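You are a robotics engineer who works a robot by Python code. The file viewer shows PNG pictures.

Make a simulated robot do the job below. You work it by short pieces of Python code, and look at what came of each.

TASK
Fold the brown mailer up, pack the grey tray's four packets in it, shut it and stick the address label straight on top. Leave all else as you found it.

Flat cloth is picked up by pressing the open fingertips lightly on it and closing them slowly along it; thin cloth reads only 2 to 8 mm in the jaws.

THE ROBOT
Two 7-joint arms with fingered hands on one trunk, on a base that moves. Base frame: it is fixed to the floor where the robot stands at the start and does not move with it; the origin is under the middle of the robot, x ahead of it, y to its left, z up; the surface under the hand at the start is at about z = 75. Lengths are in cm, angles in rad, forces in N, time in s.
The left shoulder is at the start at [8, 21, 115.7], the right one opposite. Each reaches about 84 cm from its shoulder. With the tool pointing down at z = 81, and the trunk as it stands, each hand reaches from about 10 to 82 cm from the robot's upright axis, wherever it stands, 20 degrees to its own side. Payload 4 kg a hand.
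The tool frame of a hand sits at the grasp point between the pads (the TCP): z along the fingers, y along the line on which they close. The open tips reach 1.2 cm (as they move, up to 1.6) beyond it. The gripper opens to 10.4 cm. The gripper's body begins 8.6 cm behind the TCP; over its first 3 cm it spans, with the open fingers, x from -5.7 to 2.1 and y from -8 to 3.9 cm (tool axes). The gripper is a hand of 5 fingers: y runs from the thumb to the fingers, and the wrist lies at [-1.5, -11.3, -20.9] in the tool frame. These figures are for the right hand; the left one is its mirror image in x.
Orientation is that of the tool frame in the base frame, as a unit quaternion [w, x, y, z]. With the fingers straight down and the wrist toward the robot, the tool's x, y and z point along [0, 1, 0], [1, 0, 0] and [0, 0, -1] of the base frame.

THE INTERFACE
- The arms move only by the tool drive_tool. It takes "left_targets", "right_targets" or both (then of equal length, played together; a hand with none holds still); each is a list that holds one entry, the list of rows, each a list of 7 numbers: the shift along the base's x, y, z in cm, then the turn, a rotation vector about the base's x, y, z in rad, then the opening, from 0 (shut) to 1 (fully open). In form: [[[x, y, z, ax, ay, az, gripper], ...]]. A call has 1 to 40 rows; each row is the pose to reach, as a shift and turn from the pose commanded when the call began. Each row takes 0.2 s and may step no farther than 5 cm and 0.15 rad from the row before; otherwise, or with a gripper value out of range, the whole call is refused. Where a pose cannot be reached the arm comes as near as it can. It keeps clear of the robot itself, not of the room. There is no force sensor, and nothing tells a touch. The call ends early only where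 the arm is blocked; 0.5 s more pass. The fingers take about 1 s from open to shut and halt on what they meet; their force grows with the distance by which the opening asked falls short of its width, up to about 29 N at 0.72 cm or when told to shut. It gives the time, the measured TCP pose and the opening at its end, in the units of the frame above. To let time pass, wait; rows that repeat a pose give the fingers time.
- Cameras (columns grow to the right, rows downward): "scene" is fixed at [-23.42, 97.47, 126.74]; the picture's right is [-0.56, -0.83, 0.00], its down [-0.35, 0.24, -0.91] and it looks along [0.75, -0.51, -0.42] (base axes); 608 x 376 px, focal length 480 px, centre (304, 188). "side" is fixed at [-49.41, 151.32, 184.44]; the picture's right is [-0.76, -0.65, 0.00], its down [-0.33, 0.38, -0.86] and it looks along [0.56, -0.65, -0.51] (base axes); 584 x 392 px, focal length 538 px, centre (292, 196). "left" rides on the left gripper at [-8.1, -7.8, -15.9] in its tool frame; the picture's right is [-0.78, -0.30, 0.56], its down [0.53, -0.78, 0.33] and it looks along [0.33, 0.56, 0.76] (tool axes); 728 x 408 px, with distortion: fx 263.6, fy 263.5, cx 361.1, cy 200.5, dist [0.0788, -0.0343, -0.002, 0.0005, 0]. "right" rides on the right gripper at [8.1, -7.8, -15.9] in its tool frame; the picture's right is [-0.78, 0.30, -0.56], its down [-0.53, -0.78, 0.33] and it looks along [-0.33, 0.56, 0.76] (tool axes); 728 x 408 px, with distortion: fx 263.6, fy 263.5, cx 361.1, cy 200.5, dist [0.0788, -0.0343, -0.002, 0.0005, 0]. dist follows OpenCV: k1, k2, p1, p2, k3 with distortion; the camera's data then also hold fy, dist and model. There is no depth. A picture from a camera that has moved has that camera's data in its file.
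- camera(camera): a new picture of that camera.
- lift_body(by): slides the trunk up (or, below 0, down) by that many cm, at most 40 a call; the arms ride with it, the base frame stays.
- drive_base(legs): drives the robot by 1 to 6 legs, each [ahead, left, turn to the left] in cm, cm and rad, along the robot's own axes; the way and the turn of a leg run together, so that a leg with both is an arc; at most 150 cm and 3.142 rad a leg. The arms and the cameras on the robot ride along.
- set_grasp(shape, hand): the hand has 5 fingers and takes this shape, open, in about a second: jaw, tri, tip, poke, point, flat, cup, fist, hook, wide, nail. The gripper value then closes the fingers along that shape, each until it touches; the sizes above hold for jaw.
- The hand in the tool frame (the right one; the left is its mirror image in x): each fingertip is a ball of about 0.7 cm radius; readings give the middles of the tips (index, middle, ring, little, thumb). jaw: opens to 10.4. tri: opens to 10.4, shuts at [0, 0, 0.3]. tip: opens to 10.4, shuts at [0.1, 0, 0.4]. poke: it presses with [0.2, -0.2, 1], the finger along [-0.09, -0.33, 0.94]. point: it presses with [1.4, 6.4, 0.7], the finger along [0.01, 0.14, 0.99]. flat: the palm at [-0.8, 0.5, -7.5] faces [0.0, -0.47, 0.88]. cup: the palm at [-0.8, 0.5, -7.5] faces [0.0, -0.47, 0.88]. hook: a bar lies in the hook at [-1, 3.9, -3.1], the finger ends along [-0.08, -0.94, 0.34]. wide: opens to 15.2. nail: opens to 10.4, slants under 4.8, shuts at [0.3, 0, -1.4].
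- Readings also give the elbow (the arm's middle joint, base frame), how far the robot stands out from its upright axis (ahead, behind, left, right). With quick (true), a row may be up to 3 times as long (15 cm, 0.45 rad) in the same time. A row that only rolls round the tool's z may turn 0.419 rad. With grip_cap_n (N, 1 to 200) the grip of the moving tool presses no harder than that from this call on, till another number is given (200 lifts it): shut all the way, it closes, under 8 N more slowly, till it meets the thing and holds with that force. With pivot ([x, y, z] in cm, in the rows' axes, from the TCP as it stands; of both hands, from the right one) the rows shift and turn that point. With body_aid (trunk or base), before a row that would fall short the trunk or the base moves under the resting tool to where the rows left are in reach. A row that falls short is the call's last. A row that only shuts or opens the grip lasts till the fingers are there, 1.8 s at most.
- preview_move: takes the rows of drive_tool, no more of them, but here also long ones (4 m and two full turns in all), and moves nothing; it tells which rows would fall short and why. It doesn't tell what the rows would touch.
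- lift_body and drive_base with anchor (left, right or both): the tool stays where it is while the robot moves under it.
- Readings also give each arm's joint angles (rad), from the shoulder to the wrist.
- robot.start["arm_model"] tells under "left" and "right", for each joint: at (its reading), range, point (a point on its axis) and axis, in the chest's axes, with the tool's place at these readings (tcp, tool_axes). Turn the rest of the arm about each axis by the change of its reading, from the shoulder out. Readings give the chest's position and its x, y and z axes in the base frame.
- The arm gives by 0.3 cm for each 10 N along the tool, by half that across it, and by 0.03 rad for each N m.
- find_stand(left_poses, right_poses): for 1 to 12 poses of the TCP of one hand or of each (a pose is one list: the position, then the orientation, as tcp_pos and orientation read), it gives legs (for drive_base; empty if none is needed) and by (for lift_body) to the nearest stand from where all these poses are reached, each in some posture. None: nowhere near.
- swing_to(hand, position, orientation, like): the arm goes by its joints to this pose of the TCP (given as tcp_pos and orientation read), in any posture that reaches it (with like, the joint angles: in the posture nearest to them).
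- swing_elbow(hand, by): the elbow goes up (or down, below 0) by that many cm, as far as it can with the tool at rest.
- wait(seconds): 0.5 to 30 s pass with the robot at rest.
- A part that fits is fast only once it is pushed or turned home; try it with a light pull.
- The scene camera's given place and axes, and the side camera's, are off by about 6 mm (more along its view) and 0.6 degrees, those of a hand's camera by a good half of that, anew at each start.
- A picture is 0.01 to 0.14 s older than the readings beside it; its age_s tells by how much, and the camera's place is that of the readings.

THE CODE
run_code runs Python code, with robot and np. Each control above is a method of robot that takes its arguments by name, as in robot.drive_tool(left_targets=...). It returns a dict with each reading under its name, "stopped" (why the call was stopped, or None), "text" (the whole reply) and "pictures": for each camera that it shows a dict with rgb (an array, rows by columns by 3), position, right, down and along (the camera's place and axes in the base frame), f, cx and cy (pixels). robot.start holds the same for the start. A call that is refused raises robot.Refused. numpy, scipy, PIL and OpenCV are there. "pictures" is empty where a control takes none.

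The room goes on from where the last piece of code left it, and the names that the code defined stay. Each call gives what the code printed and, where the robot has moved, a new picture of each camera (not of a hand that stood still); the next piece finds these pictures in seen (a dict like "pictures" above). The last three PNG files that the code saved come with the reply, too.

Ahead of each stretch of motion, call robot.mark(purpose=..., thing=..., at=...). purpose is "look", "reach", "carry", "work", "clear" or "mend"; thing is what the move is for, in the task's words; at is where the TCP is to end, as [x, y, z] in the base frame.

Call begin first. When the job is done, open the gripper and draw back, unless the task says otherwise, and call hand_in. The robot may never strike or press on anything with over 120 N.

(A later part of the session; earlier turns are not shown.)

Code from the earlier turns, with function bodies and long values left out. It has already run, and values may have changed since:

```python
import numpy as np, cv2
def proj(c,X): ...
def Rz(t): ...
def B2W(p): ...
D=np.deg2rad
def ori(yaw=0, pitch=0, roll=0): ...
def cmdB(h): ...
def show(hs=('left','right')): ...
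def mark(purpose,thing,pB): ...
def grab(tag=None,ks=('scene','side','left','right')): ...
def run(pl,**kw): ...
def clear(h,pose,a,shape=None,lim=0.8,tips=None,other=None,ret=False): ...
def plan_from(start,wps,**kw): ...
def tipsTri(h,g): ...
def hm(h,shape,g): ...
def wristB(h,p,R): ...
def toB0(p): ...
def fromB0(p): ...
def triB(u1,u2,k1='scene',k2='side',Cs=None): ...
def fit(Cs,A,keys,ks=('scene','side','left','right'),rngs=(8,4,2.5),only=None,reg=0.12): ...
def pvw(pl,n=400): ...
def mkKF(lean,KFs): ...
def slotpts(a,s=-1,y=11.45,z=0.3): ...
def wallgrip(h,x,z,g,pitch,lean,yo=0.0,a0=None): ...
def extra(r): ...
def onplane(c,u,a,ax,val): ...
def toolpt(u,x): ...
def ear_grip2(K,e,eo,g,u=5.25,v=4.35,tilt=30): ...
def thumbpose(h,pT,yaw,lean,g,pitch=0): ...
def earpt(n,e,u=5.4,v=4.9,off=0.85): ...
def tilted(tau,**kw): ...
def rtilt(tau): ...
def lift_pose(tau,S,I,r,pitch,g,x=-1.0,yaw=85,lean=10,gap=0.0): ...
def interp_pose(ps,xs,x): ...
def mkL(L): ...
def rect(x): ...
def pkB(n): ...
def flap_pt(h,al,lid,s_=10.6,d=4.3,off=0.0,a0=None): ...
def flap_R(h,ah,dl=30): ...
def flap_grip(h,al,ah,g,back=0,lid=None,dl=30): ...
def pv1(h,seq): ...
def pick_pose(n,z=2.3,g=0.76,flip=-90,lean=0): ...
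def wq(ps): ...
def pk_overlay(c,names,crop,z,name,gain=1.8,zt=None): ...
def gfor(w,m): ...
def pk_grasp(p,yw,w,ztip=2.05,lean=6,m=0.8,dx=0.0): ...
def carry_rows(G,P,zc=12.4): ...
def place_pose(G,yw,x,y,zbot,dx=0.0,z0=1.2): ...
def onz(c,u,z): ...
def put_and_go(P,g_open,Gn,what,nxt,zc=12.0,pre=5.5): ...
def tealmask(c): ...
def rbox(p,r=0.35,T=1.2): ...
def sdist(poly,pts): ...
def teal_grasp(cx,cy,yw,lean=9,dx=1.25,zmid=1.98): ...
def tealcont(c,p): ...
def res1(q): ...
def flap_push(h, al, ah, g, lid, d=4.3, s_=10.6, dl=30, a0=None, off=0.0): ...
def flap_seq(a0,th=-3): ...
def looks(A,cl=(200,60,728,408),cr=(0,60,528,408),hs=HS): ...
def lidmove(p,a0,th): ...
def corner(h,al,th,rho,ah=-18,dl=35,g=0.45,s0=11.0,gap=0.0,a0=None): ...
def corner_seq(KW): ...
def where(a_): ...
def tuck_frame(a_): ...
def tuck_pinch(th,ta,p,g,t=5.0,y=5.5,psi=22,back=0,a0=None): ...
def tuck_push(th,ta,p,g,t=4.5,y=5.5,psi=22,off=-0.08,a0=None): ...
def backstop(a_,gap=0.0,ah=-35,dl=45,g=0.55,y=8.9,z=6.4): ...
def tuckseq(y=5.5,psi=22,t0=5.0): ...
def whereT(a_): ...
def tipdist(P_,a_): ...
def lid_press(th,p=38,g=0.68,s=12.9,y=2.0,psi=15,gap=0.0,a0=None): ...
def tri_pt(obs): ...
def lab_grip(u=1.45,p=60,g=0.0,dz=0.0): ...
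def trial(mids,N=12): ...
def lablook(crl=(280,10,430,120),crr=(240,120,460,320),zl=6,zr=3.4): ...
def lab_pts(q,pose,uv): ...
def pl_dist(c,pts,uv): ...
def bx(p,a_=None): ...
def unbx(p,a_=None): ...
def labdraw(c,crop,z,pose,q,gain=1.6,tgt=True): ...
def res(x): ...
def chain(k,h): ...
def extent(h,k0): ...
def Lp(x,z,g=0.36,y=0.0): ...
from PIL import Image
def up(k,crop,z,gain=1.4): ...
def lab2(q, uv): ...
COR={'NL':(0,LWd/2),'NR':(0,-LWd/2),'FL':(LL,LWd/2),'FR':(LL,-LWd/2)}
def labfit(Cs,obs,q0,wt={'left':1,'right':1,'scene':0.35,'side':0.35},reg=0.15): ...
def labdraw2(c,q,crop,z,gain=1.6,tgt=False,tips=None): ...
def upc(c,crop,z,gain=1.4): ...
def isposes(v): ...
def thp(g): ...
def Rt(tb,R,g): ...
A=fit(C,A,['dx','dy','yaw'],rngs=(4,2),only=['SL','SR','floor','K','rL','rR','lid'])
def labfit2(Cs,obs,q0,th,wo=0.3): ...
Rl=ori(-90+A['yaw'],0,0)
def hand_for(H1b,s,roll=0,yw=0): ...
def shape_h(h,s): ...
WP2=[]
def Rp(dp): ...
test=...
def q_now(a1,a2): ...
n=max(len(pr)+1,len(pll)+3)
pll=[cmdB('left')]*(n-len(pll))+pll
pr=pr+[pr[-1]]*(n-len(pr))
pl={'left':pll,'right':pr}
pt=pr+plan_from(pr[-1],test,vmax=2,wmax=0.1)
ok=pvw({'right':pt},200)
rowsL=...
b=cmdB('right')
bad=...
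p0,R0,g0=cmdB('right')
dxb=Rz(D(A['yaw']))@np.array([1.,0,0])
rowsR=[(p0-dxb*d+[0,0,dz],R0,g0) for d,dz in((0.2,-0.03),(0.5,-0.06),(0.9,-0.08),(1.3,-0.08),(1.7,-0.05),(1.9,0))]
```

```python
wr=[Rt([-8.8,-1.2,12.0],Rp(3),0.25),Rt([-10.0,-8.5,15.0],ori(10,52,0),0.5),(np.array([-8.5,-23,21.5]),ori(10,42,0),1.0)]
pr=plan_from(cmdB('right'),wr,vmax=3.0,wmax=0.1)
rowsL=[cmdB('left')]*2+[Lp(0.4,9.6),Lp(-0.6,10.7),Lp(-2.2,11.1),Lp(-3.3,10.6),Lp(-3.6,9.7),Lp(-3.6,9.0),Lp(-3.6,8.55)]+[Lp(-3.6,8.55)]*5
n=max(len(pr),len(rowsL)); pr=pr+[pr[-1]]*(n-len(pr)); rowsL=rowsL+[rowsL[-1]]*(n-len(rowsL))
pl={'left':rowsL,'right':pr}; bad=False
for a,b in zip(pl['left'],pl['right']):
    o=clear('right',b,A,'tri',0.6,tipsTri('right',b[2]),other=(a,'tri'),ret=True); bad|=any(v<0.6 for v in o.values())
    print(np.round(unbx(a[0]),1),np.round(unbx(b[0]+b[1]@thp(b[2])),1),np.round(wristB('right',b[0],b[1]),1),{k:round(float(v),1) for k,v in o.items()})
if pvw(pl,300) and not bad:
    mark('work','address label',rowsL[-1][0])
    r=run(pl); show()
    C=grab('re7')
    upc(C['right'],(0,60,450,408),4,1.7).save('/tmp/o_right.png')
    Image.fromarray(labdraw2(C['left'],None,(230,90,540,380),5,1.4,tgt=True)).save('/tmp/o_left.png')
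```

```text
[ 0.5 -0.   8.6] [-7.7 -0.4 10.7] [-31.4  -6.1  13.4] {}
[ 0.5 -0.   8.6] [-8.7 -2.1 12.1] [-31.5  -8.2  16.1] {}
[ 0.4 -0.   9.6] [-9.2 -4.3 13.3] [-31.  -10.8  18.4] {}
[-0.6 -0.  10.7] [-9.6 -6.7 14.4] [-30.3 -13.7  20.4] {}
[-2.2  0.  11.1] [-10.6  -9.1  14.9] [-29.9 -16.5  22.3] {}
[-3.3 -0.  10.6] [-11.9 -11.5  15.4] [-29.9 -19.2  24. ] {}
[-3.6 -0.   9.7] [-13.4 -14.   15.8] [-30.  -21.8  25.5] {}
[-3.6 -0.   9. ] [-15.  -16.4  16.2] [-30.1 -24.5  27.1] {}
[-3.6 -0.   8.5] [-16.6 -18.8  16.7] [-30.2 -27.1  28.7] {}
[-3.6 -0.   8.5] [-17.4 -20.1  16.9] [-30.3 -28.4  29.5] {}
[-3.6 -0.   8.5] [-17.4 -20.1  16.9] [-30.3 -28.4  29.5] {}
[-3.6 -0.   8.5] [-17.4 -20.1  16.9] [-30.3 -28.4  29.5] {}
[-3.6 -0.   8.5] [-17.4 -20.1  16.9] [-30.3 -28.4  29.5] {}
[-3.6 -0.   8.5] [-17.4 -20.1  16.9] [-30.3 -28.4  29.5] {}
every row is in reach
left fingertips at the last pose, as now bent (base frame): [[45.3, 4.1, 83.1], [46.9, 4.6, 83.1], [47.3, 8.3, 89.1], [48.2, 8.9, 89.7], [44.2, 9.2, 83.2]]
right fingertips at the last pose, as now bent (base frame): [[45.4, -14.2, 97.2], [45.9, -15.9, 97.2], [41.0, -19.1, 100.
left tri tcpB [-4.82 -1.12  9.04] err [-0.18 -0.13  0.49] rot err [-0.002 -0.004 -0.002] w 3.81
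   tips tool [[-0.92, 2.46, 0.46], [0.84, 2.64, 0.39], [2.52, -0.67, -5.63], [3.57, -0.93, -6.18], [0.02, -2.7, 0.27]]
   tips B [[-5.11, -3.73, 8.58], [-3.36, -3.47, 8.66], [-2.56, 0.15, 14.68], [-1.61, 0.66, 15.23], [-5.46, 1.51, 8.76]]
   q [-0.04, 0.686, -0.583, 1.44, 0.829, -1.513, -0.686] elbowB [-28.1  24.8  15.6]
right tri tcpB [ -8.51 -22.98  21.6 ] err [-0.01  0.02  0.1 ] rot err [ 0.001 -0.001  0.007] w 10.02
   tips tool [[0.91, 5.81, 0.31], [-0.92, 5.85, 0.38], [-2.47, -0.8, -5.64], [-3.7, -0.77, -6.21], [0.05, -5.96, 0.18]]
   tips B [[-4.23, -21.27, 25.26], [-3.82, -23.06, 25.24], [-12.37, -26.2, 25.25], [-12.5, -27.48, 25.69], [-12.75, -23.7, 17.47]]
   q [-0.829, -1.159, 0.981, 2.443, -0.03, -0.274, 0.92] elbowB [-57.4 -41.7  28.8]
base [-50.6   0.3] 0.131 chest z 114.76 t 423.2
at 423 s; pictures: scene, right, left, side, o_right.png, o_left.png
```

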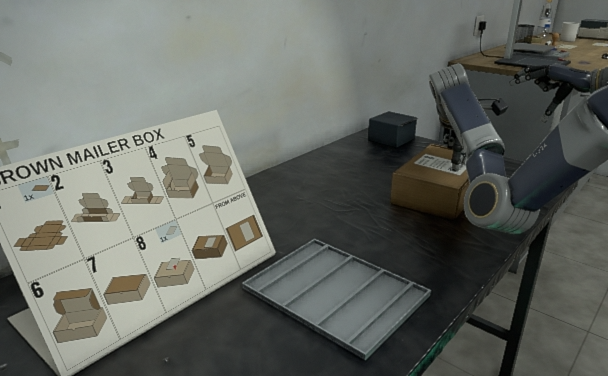

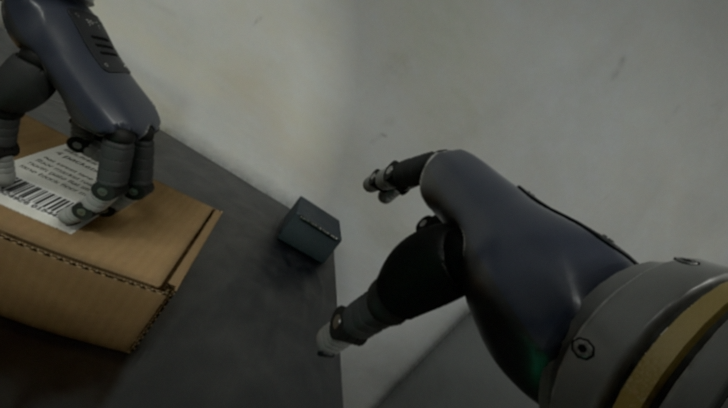

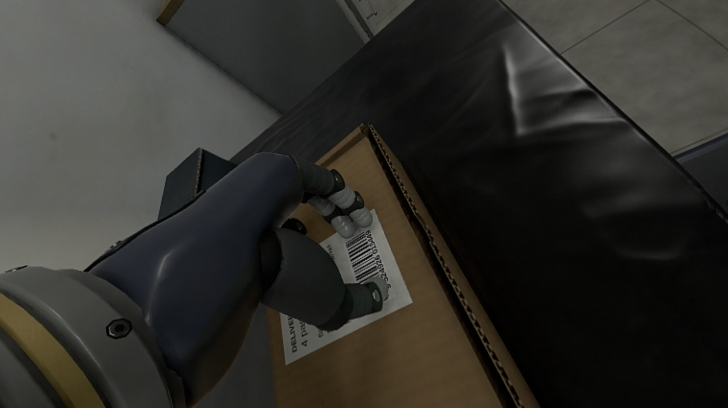

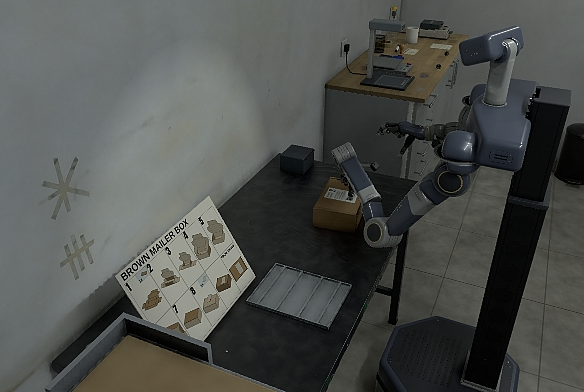

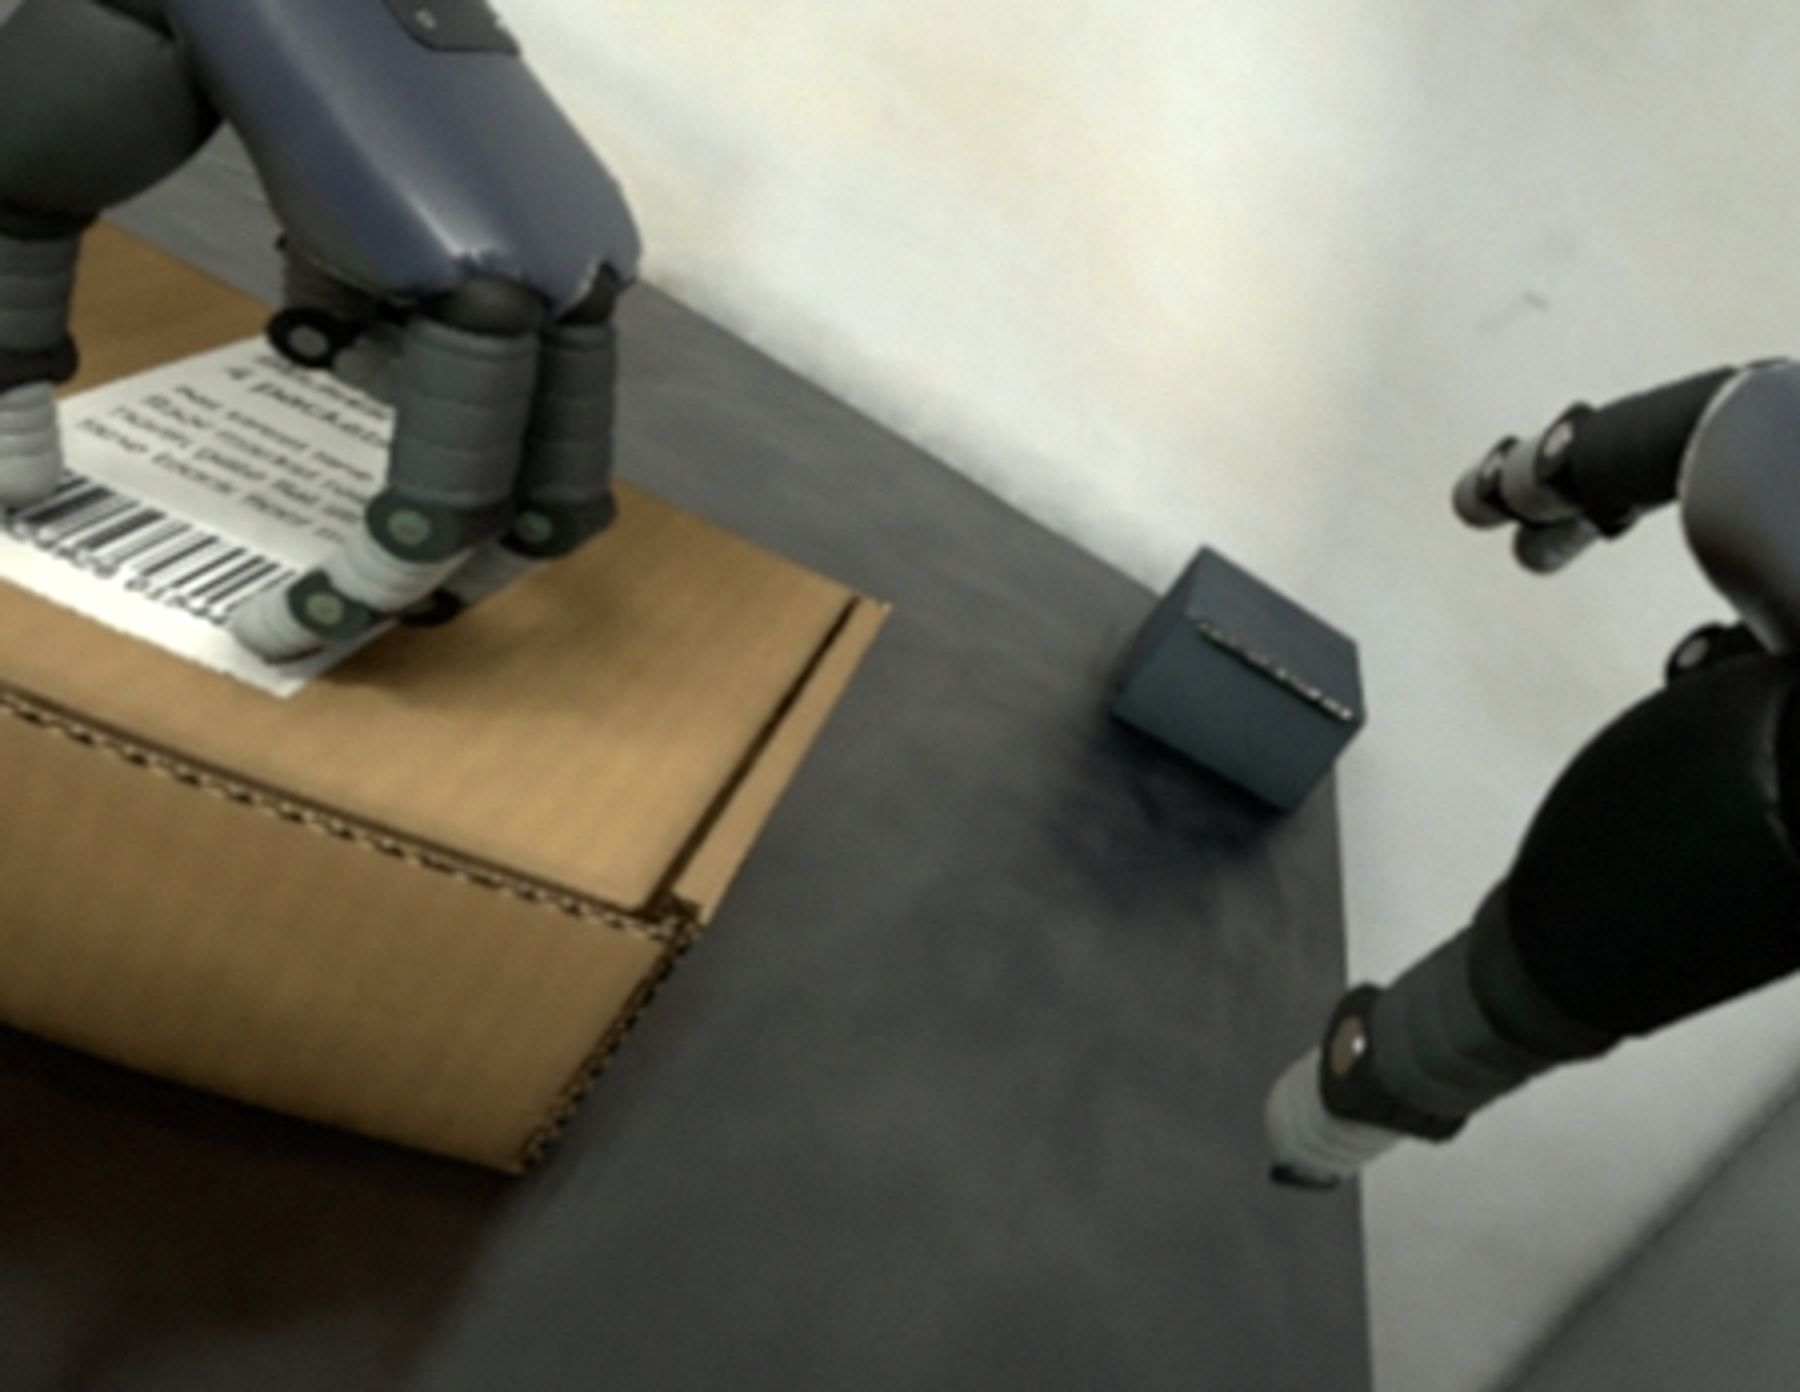

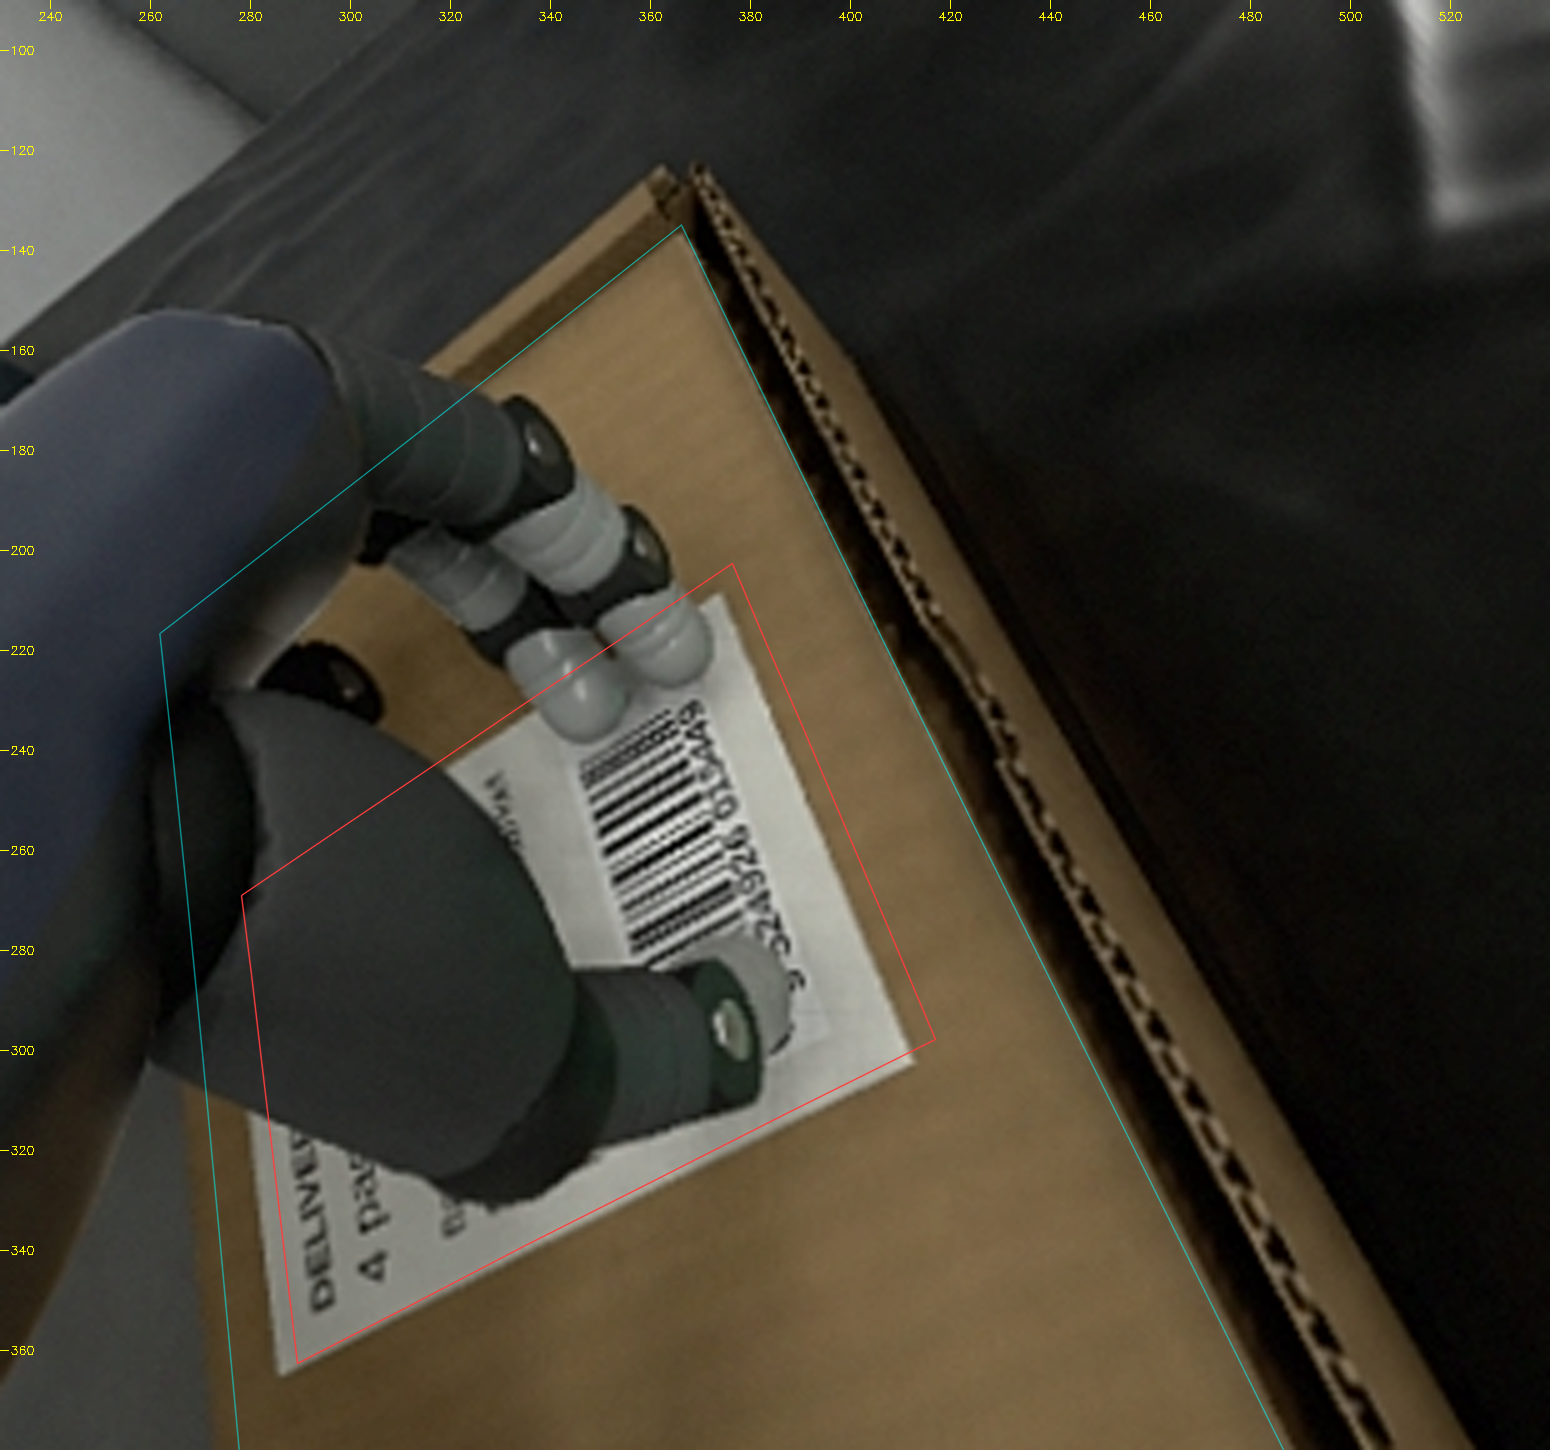

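```python
rowsL=[Lp(-3.5,9.6,0.36,0.1),Lp(-2.6,10.7,0.36,0.8),Lp(-1.1,11.1,0.36,2.0),Lp(0.1,10.6,0.36,2.8),Lp(0.4,9.7,0.36,3.0),Lp(0.4,9.2,0.36,3.0),Lp(0.4,8.92,0.36,3.0),Lp(0.4,8.92,0.36,3.0),Lp(0.4,8.92,0.40,3.0),Lp(0.4,8.92,0.44,3.0)]
if pvw({'left':rowsL},30):
    mark('work','address label',rowsL[-1][0])
    r=run({'left':rowsL}); show(('left',))
    C0=C; C=grab('re8')
    a=upc(C0['right'],(0,130,240,370),4,1.7); b=upc(C['right'],(0,130,240,370),4,1.7)
    Image.fromarray(np.hstack([np.array(a),np.array(b)])).save('/tmp/o_right.png')
    Image.fromarray(labdraw2(C['left'],None,(270,70,560,340),5,1.4,tgt=True)).save('/tmp/o_left.png')
    a=upc(C0['scene'],(380,130,490,225),9,1.7); b=upc(C['scene'],(380,130,490,225),9,1.7)
    Image.fromarray(np.hstack([np.array(a),np.array(b)])).save('/tmp/o_scene.png')
```

```text
every row is in reach
left fin
left tri tcpB [-1.57  3.06  9.19] err [-0.07  0.15  0.27] rot err [-0.004 -0.002  0.004] w 4.85
   tips tool [[-0.95, 2.96, 0.37], [0.94, 3.0, 0.35], [2.52, -0.67, -5.63], [3.57, -0.93, -6.18], [-0.02, -3.32, 0.3]]
   tips B [[-1.75, -0.05, 8.83], [0.09, 0.39, 8.85], [0.69, 4.36, 14.82], [1.64, 4.87, 15.37], [-2.42, 6.27, 8.88]]
   q [0.023, 0.735, -0.539, 1.346, 0.878, -1.539, -0.805] elbowB [-27.6  26.1  16.4]
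base [-50.6   0.3] 0.131 chest z 114.8 t 425.9
at 426 s; pictures: scene, left, side, o_right.png, o_left.png, o_scene.png
```

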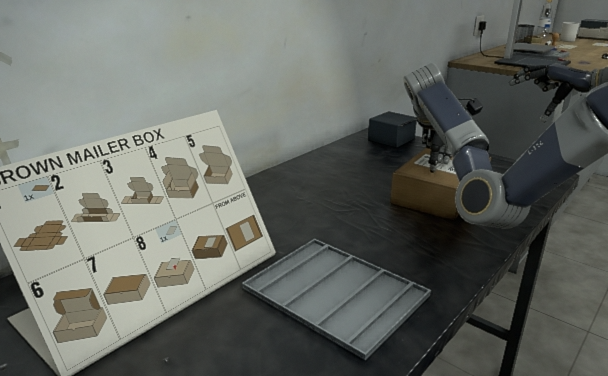

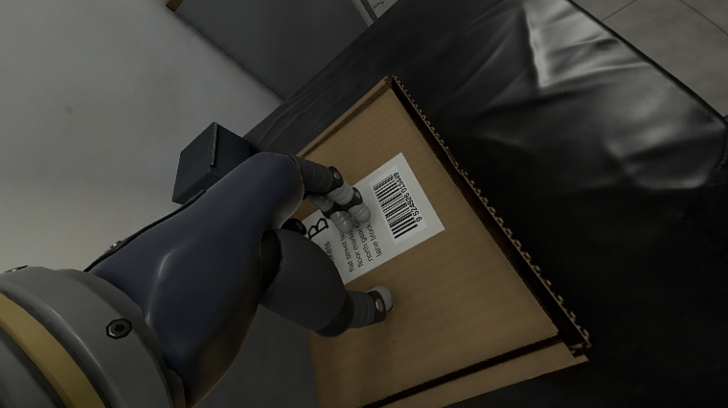

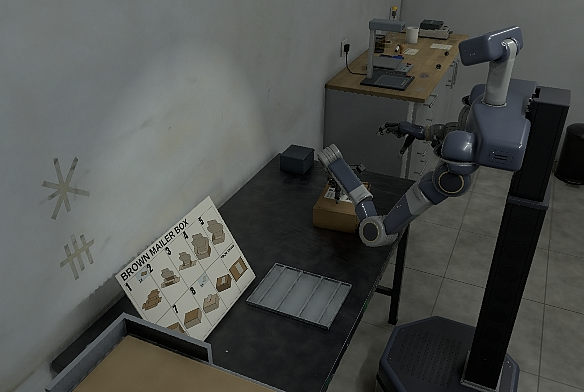

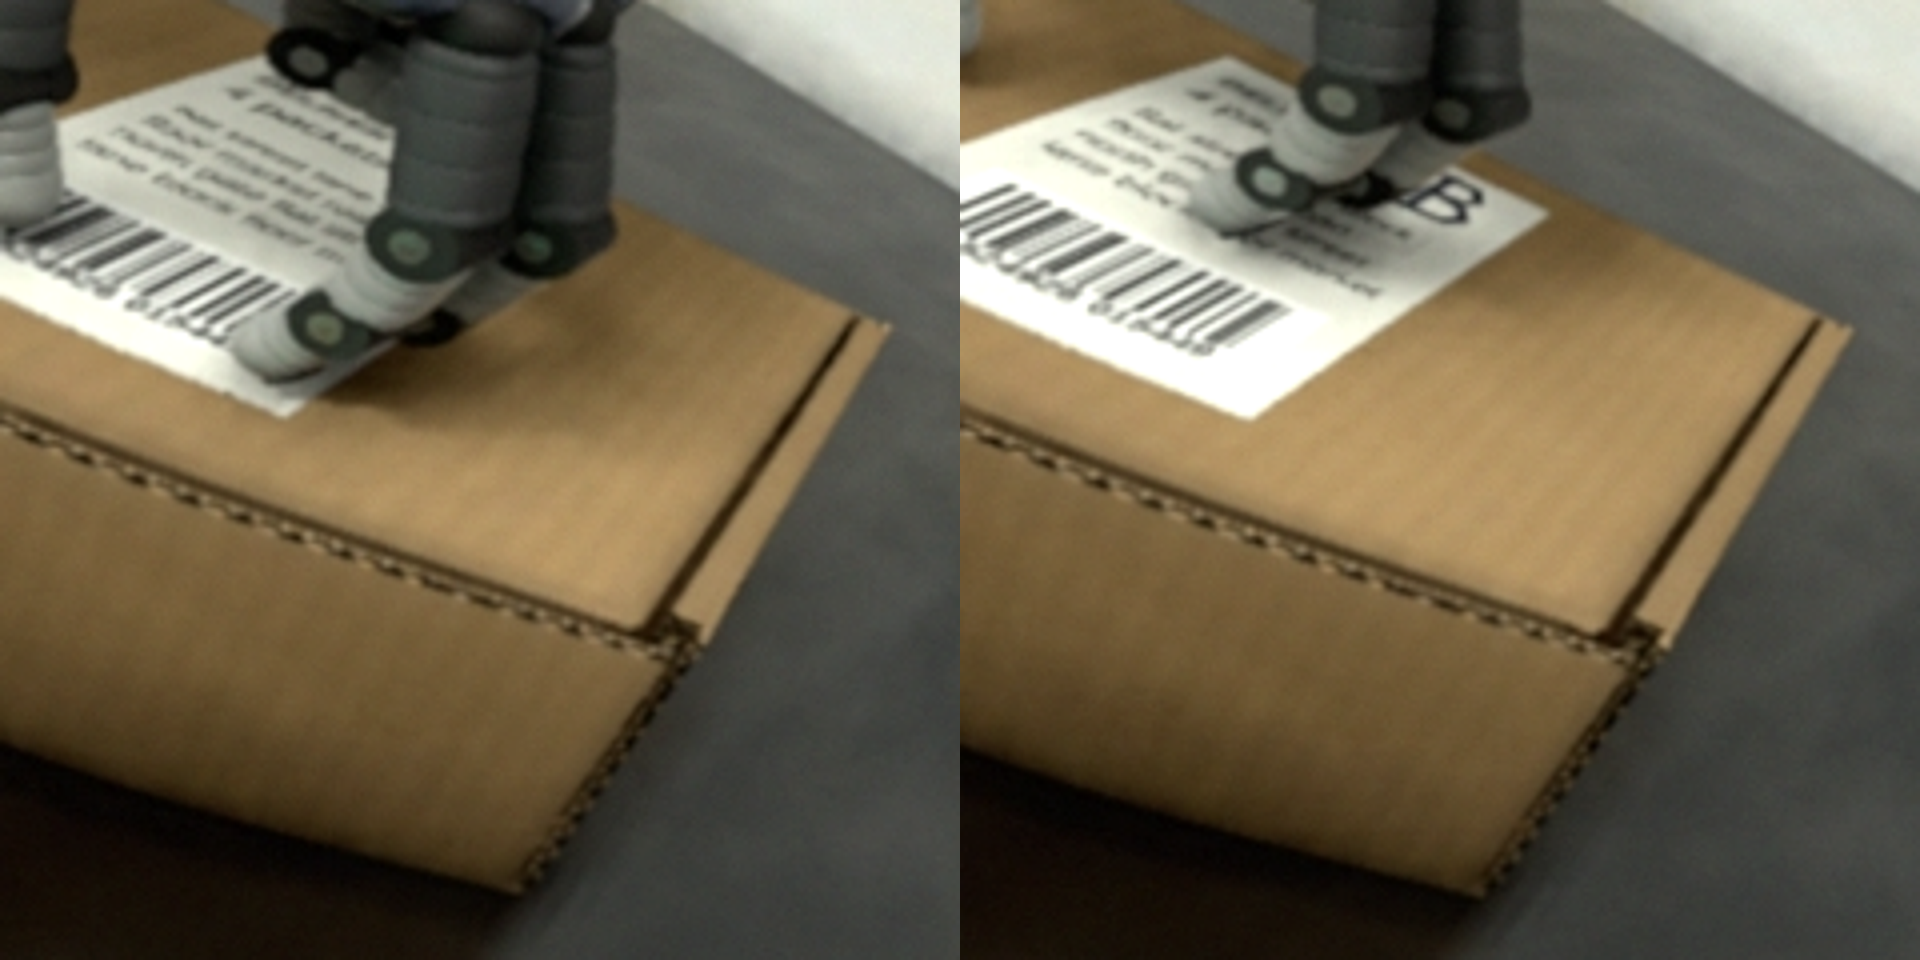

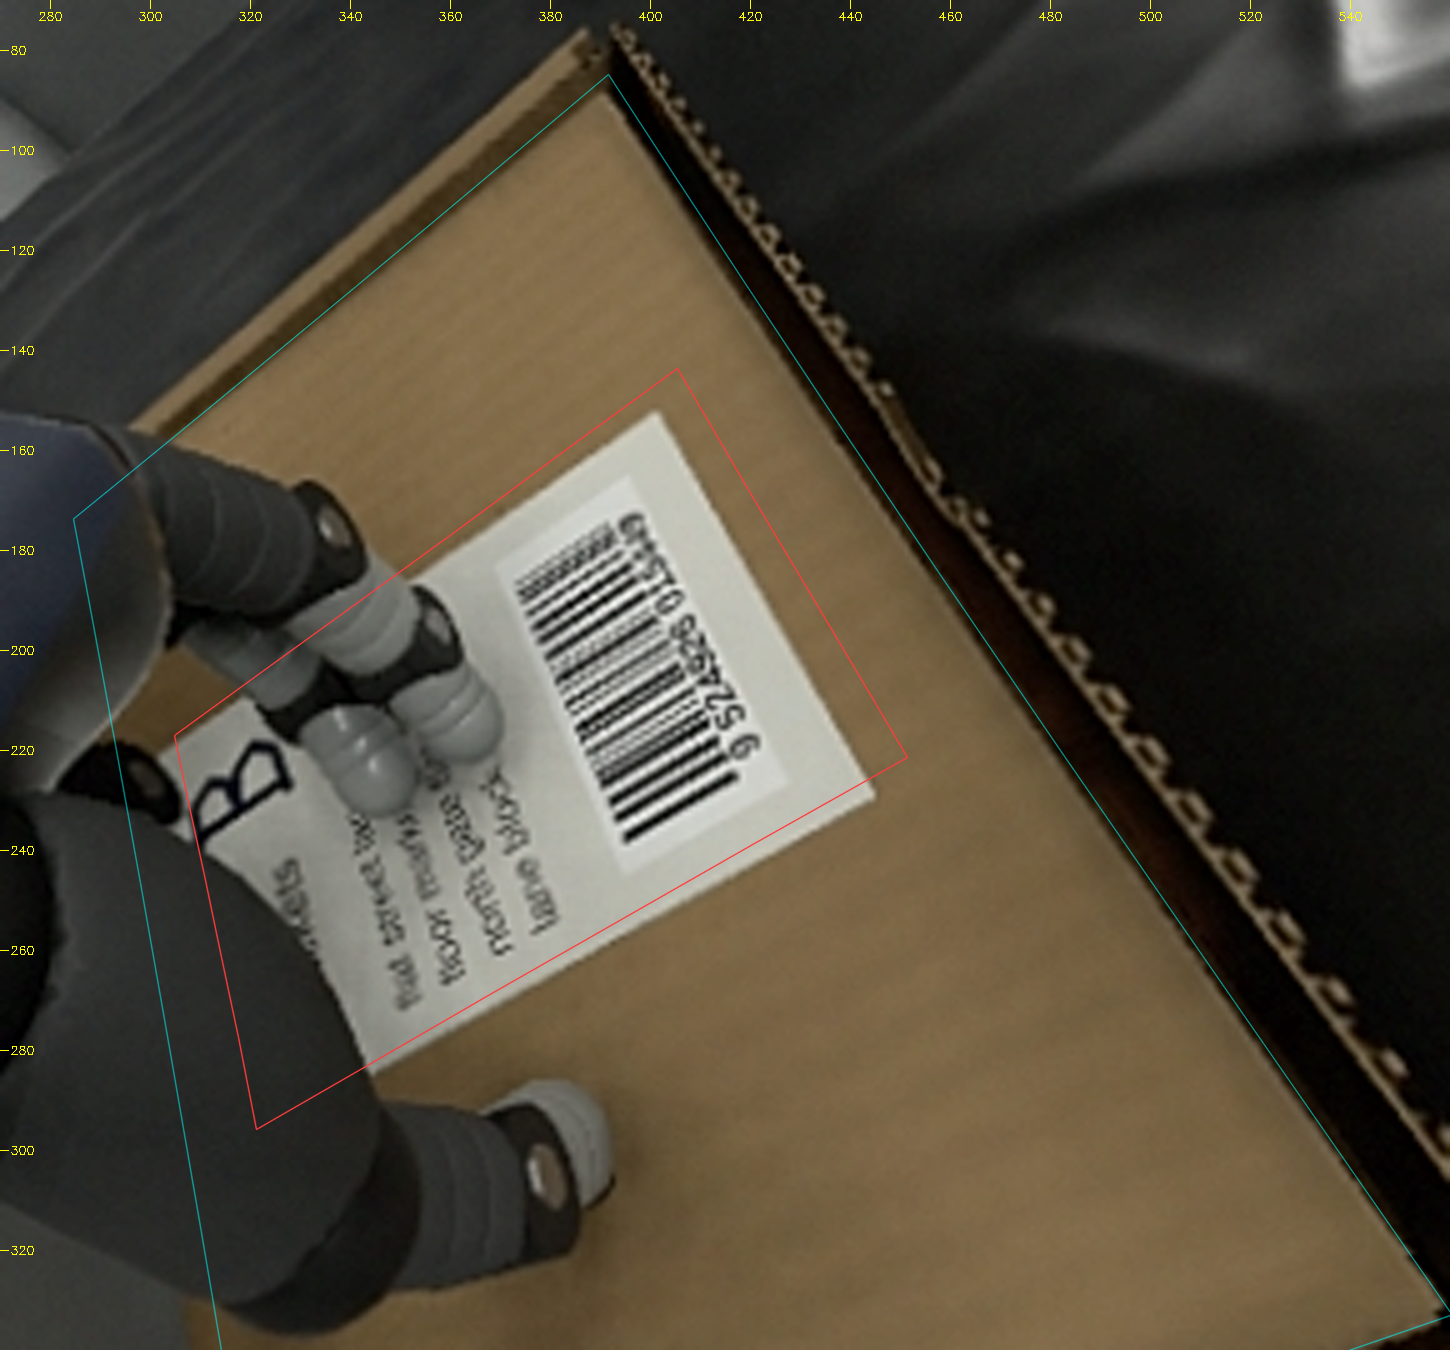

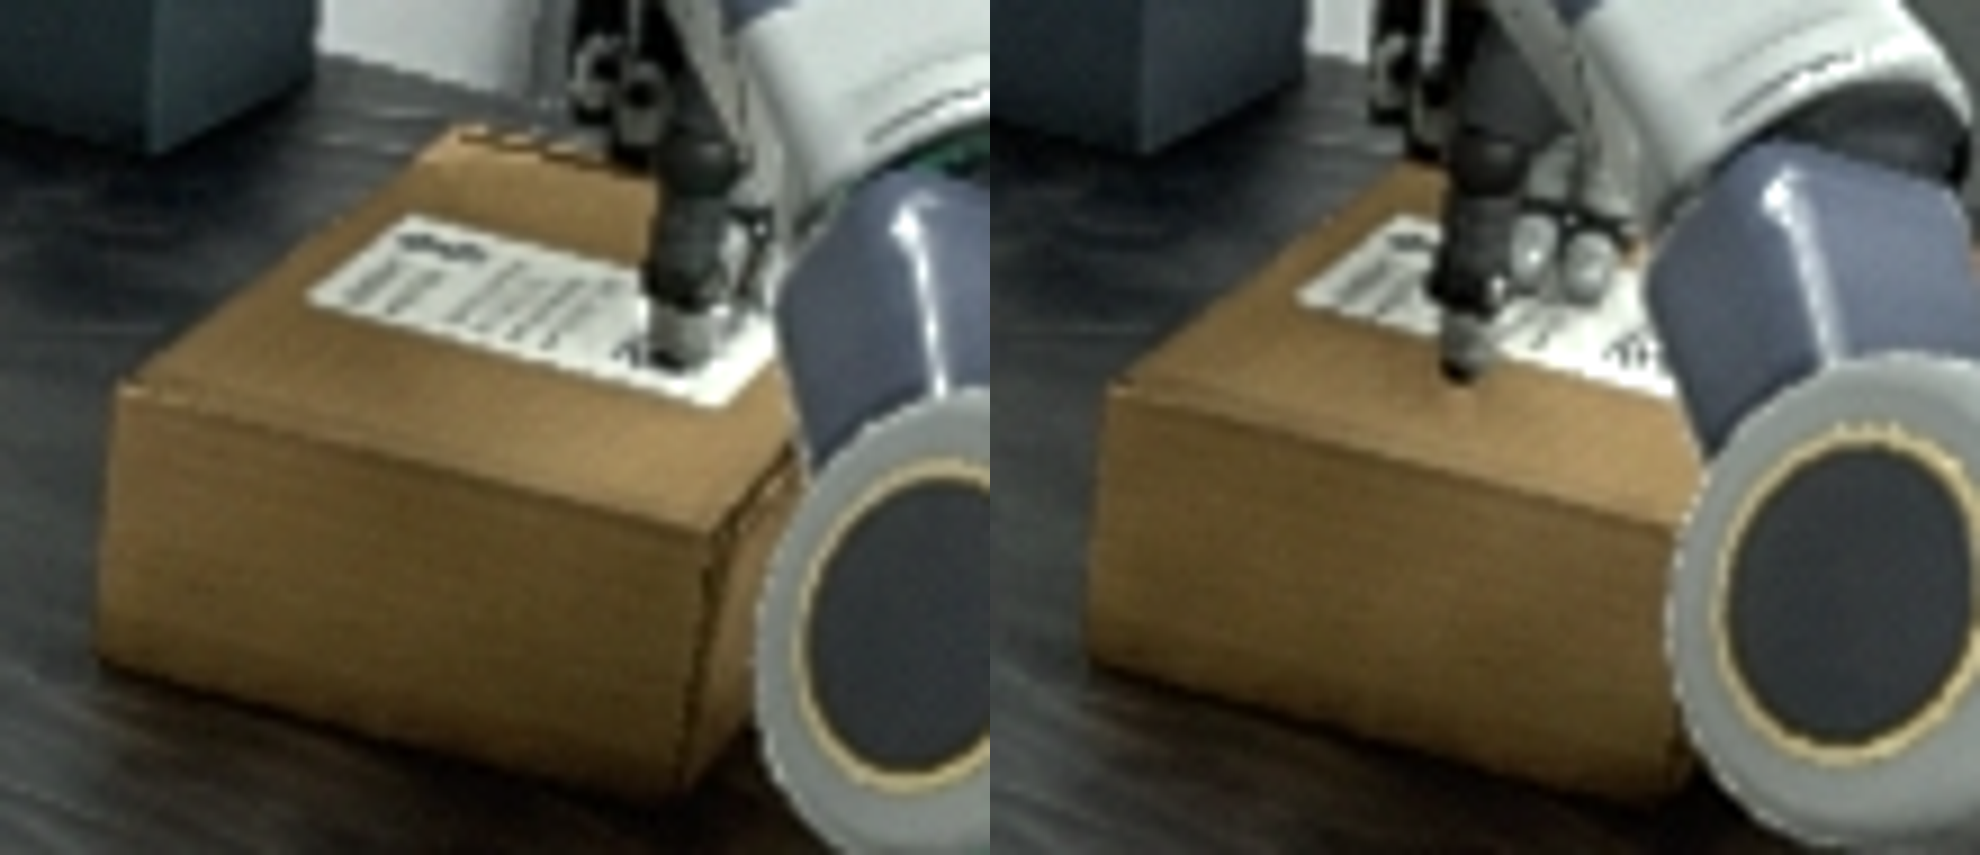

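```python
wl=[Lp(0.4,12.0,0.46,3.2),Lp(2.5,17.5,0.7,9.5),Lp(7.0,22.0,1.0,20.0)]
pll=plan_from(cmdB('left'),wl,vmax=3.0)
for a in pll: print(np.round(unbx(a[0]),1),round(a[2],2))
pll[0]=(bx([0.4,3.0,10.3]),Rl,0.44)
if pvw({'left':pll},30):
    mark('clear','brown mailer',pll[-1][0])
    r=run({'left':pll}); show()
```

```text
[ 0.4  3.1 10.4] 0.45
[ 0.8  4.4 12.8] 0.5
[ 1.5  6.4 14.8] 0.58
[ 2.2  8.7 16.6] 0.67
[ 3.2 11.1 18.1] 0.74
[ 4.3 13.6 19.3] 0.82
[ 5.4 16.2 20.4] 0.89
[ 6.5 18.7 21.5] 0.96
[ 7. 20. 22.] 1.0
every row is in reach
left fin
left tri tcpB [ 0.46 20.9  21.88] err [-0.27 -0.11 -0.12] rot err [-0.002  0.004  0.002] w 9.69
   tips tool [[-0.89, 5.94, 0.22], [0.86, 5.93, 0.43], [2.52, -0.67, -5.63], [3.57, -0.93, -6.18], [-0.03, -6.1, 0.15]]
   tips B [[1.07, 14.92, 21.67], [2.76, 15.36, 21.45], [2.76, 22.18, 27.5], [3.72, 22.7, 28.04], [-1.07, 26.8, 21.72]]
   q [0.445, 1.103, -0.618, 1.267, 1.285, -1.826, -0.908] elbowB [-24.4  37.5  24.7]
right tri tcpB [ -8.46 -22.94  21.49] err [ 0.04  0.06 -0.01] rot err [ 0.001 -0.001  0.007] w 10.02
   tips tool [[0.91, 5.81, 0.31], [-0.92, 5.85, 0.38], [-2.47, -0.8, -5.64], [-3.7, -0.77, -6.21], [0.05, -5.96, 0.18]]
   tips B [[-4.17, -21.23, 25.15], [-3.77, -23.01, 25.13], [-12.31, -26.16, 25.14], [-12.44, -27.43, 25.58], [-12.7, -23.66, 17.36]]
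   q [-0.826, -1.159, 0.979, 2.447, -0.03, -0.276, 0.92] elbowB [-57.4 -41.7  28.8]
base [-50.6   0.3] 0.131 chest z 114.85 t 428.2
at 428 s; pictures: scene, left, side
```

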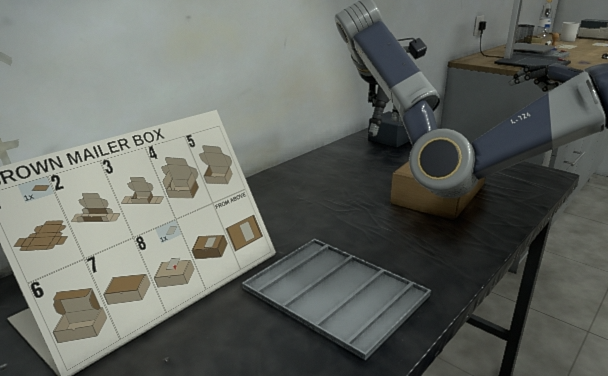

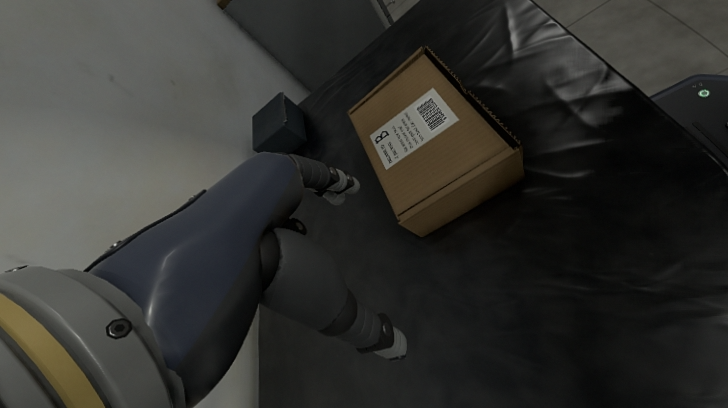

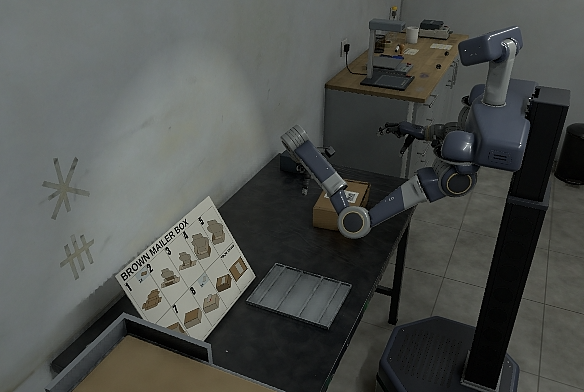

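```python
C=grab('final')
c=C['left']; S_=50
xs=np.arange(10,-10,-1/S_); ys=np.arange(15,-15,-1/S_)
Xg,Yg=np.meshgrid(xs,ys,indexing='ij'); Zg=8.08+0.02*Xg
Pg=np.stack([Xg,Yg,Zg],-1).reshape(-1,3)@Rz(D(A['yaw'])).T+[A['dx'],A['dy'],0]
uv=proj(c,B2W(Pg)).reshape(Xg.shape+(2,)).astype(np.float32)
top=cv2.remap(c['rgb'],uv[...,0],uv[...,1],cv2.INTER_CUBIC)
Image.fromarray(np.clip(top*1.4,0,255).astype(np.uint8)).save('/tmp/top.png')
m=((top[...,2].astype(float)>0.72*top[...,0])&(top[...,1]>100)).astype(np.uint8)
m=cv2.morphologyEx(m,cv2.MORPH_CLOSE,np.ones((25,25),np.uint8))
cn=max(cv2.findContours(m,cv2.RETR_EXTERNAL,cv2.CHAIN_APPROX_NONE)[0],key=cv2.contourArea)
(cx_,cy_),(w_,h_),an=cv2.minAreaRect(cn); print('label centre x,y',round(10-cy_/S_,2),round(15-cx_/S_,2),'size',round(w_/S_,2),round(h_/S_,2),'angle',round(an,1))
s0=robot.start['pictures']
Image.fromarray(np.vstack([np.hstack([s0['scene']['rgb'],C['scene']['rgb']])[:, :1168],np.hstack([s0['side']['rgb'],C['side']['rgb']])])).resize((1752,1152),Image.BICUBIC).save('/tmp/cmp.png')
upc(C['right'],(0,100,360,400),5,1.6).save('/tmp/fr.png')
```

```text
label centre x,y 0.31 0.18 size 7.7 11.5 angle 0.6
at 430 s; pictures: top.png, cmp.png, fr.png
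```

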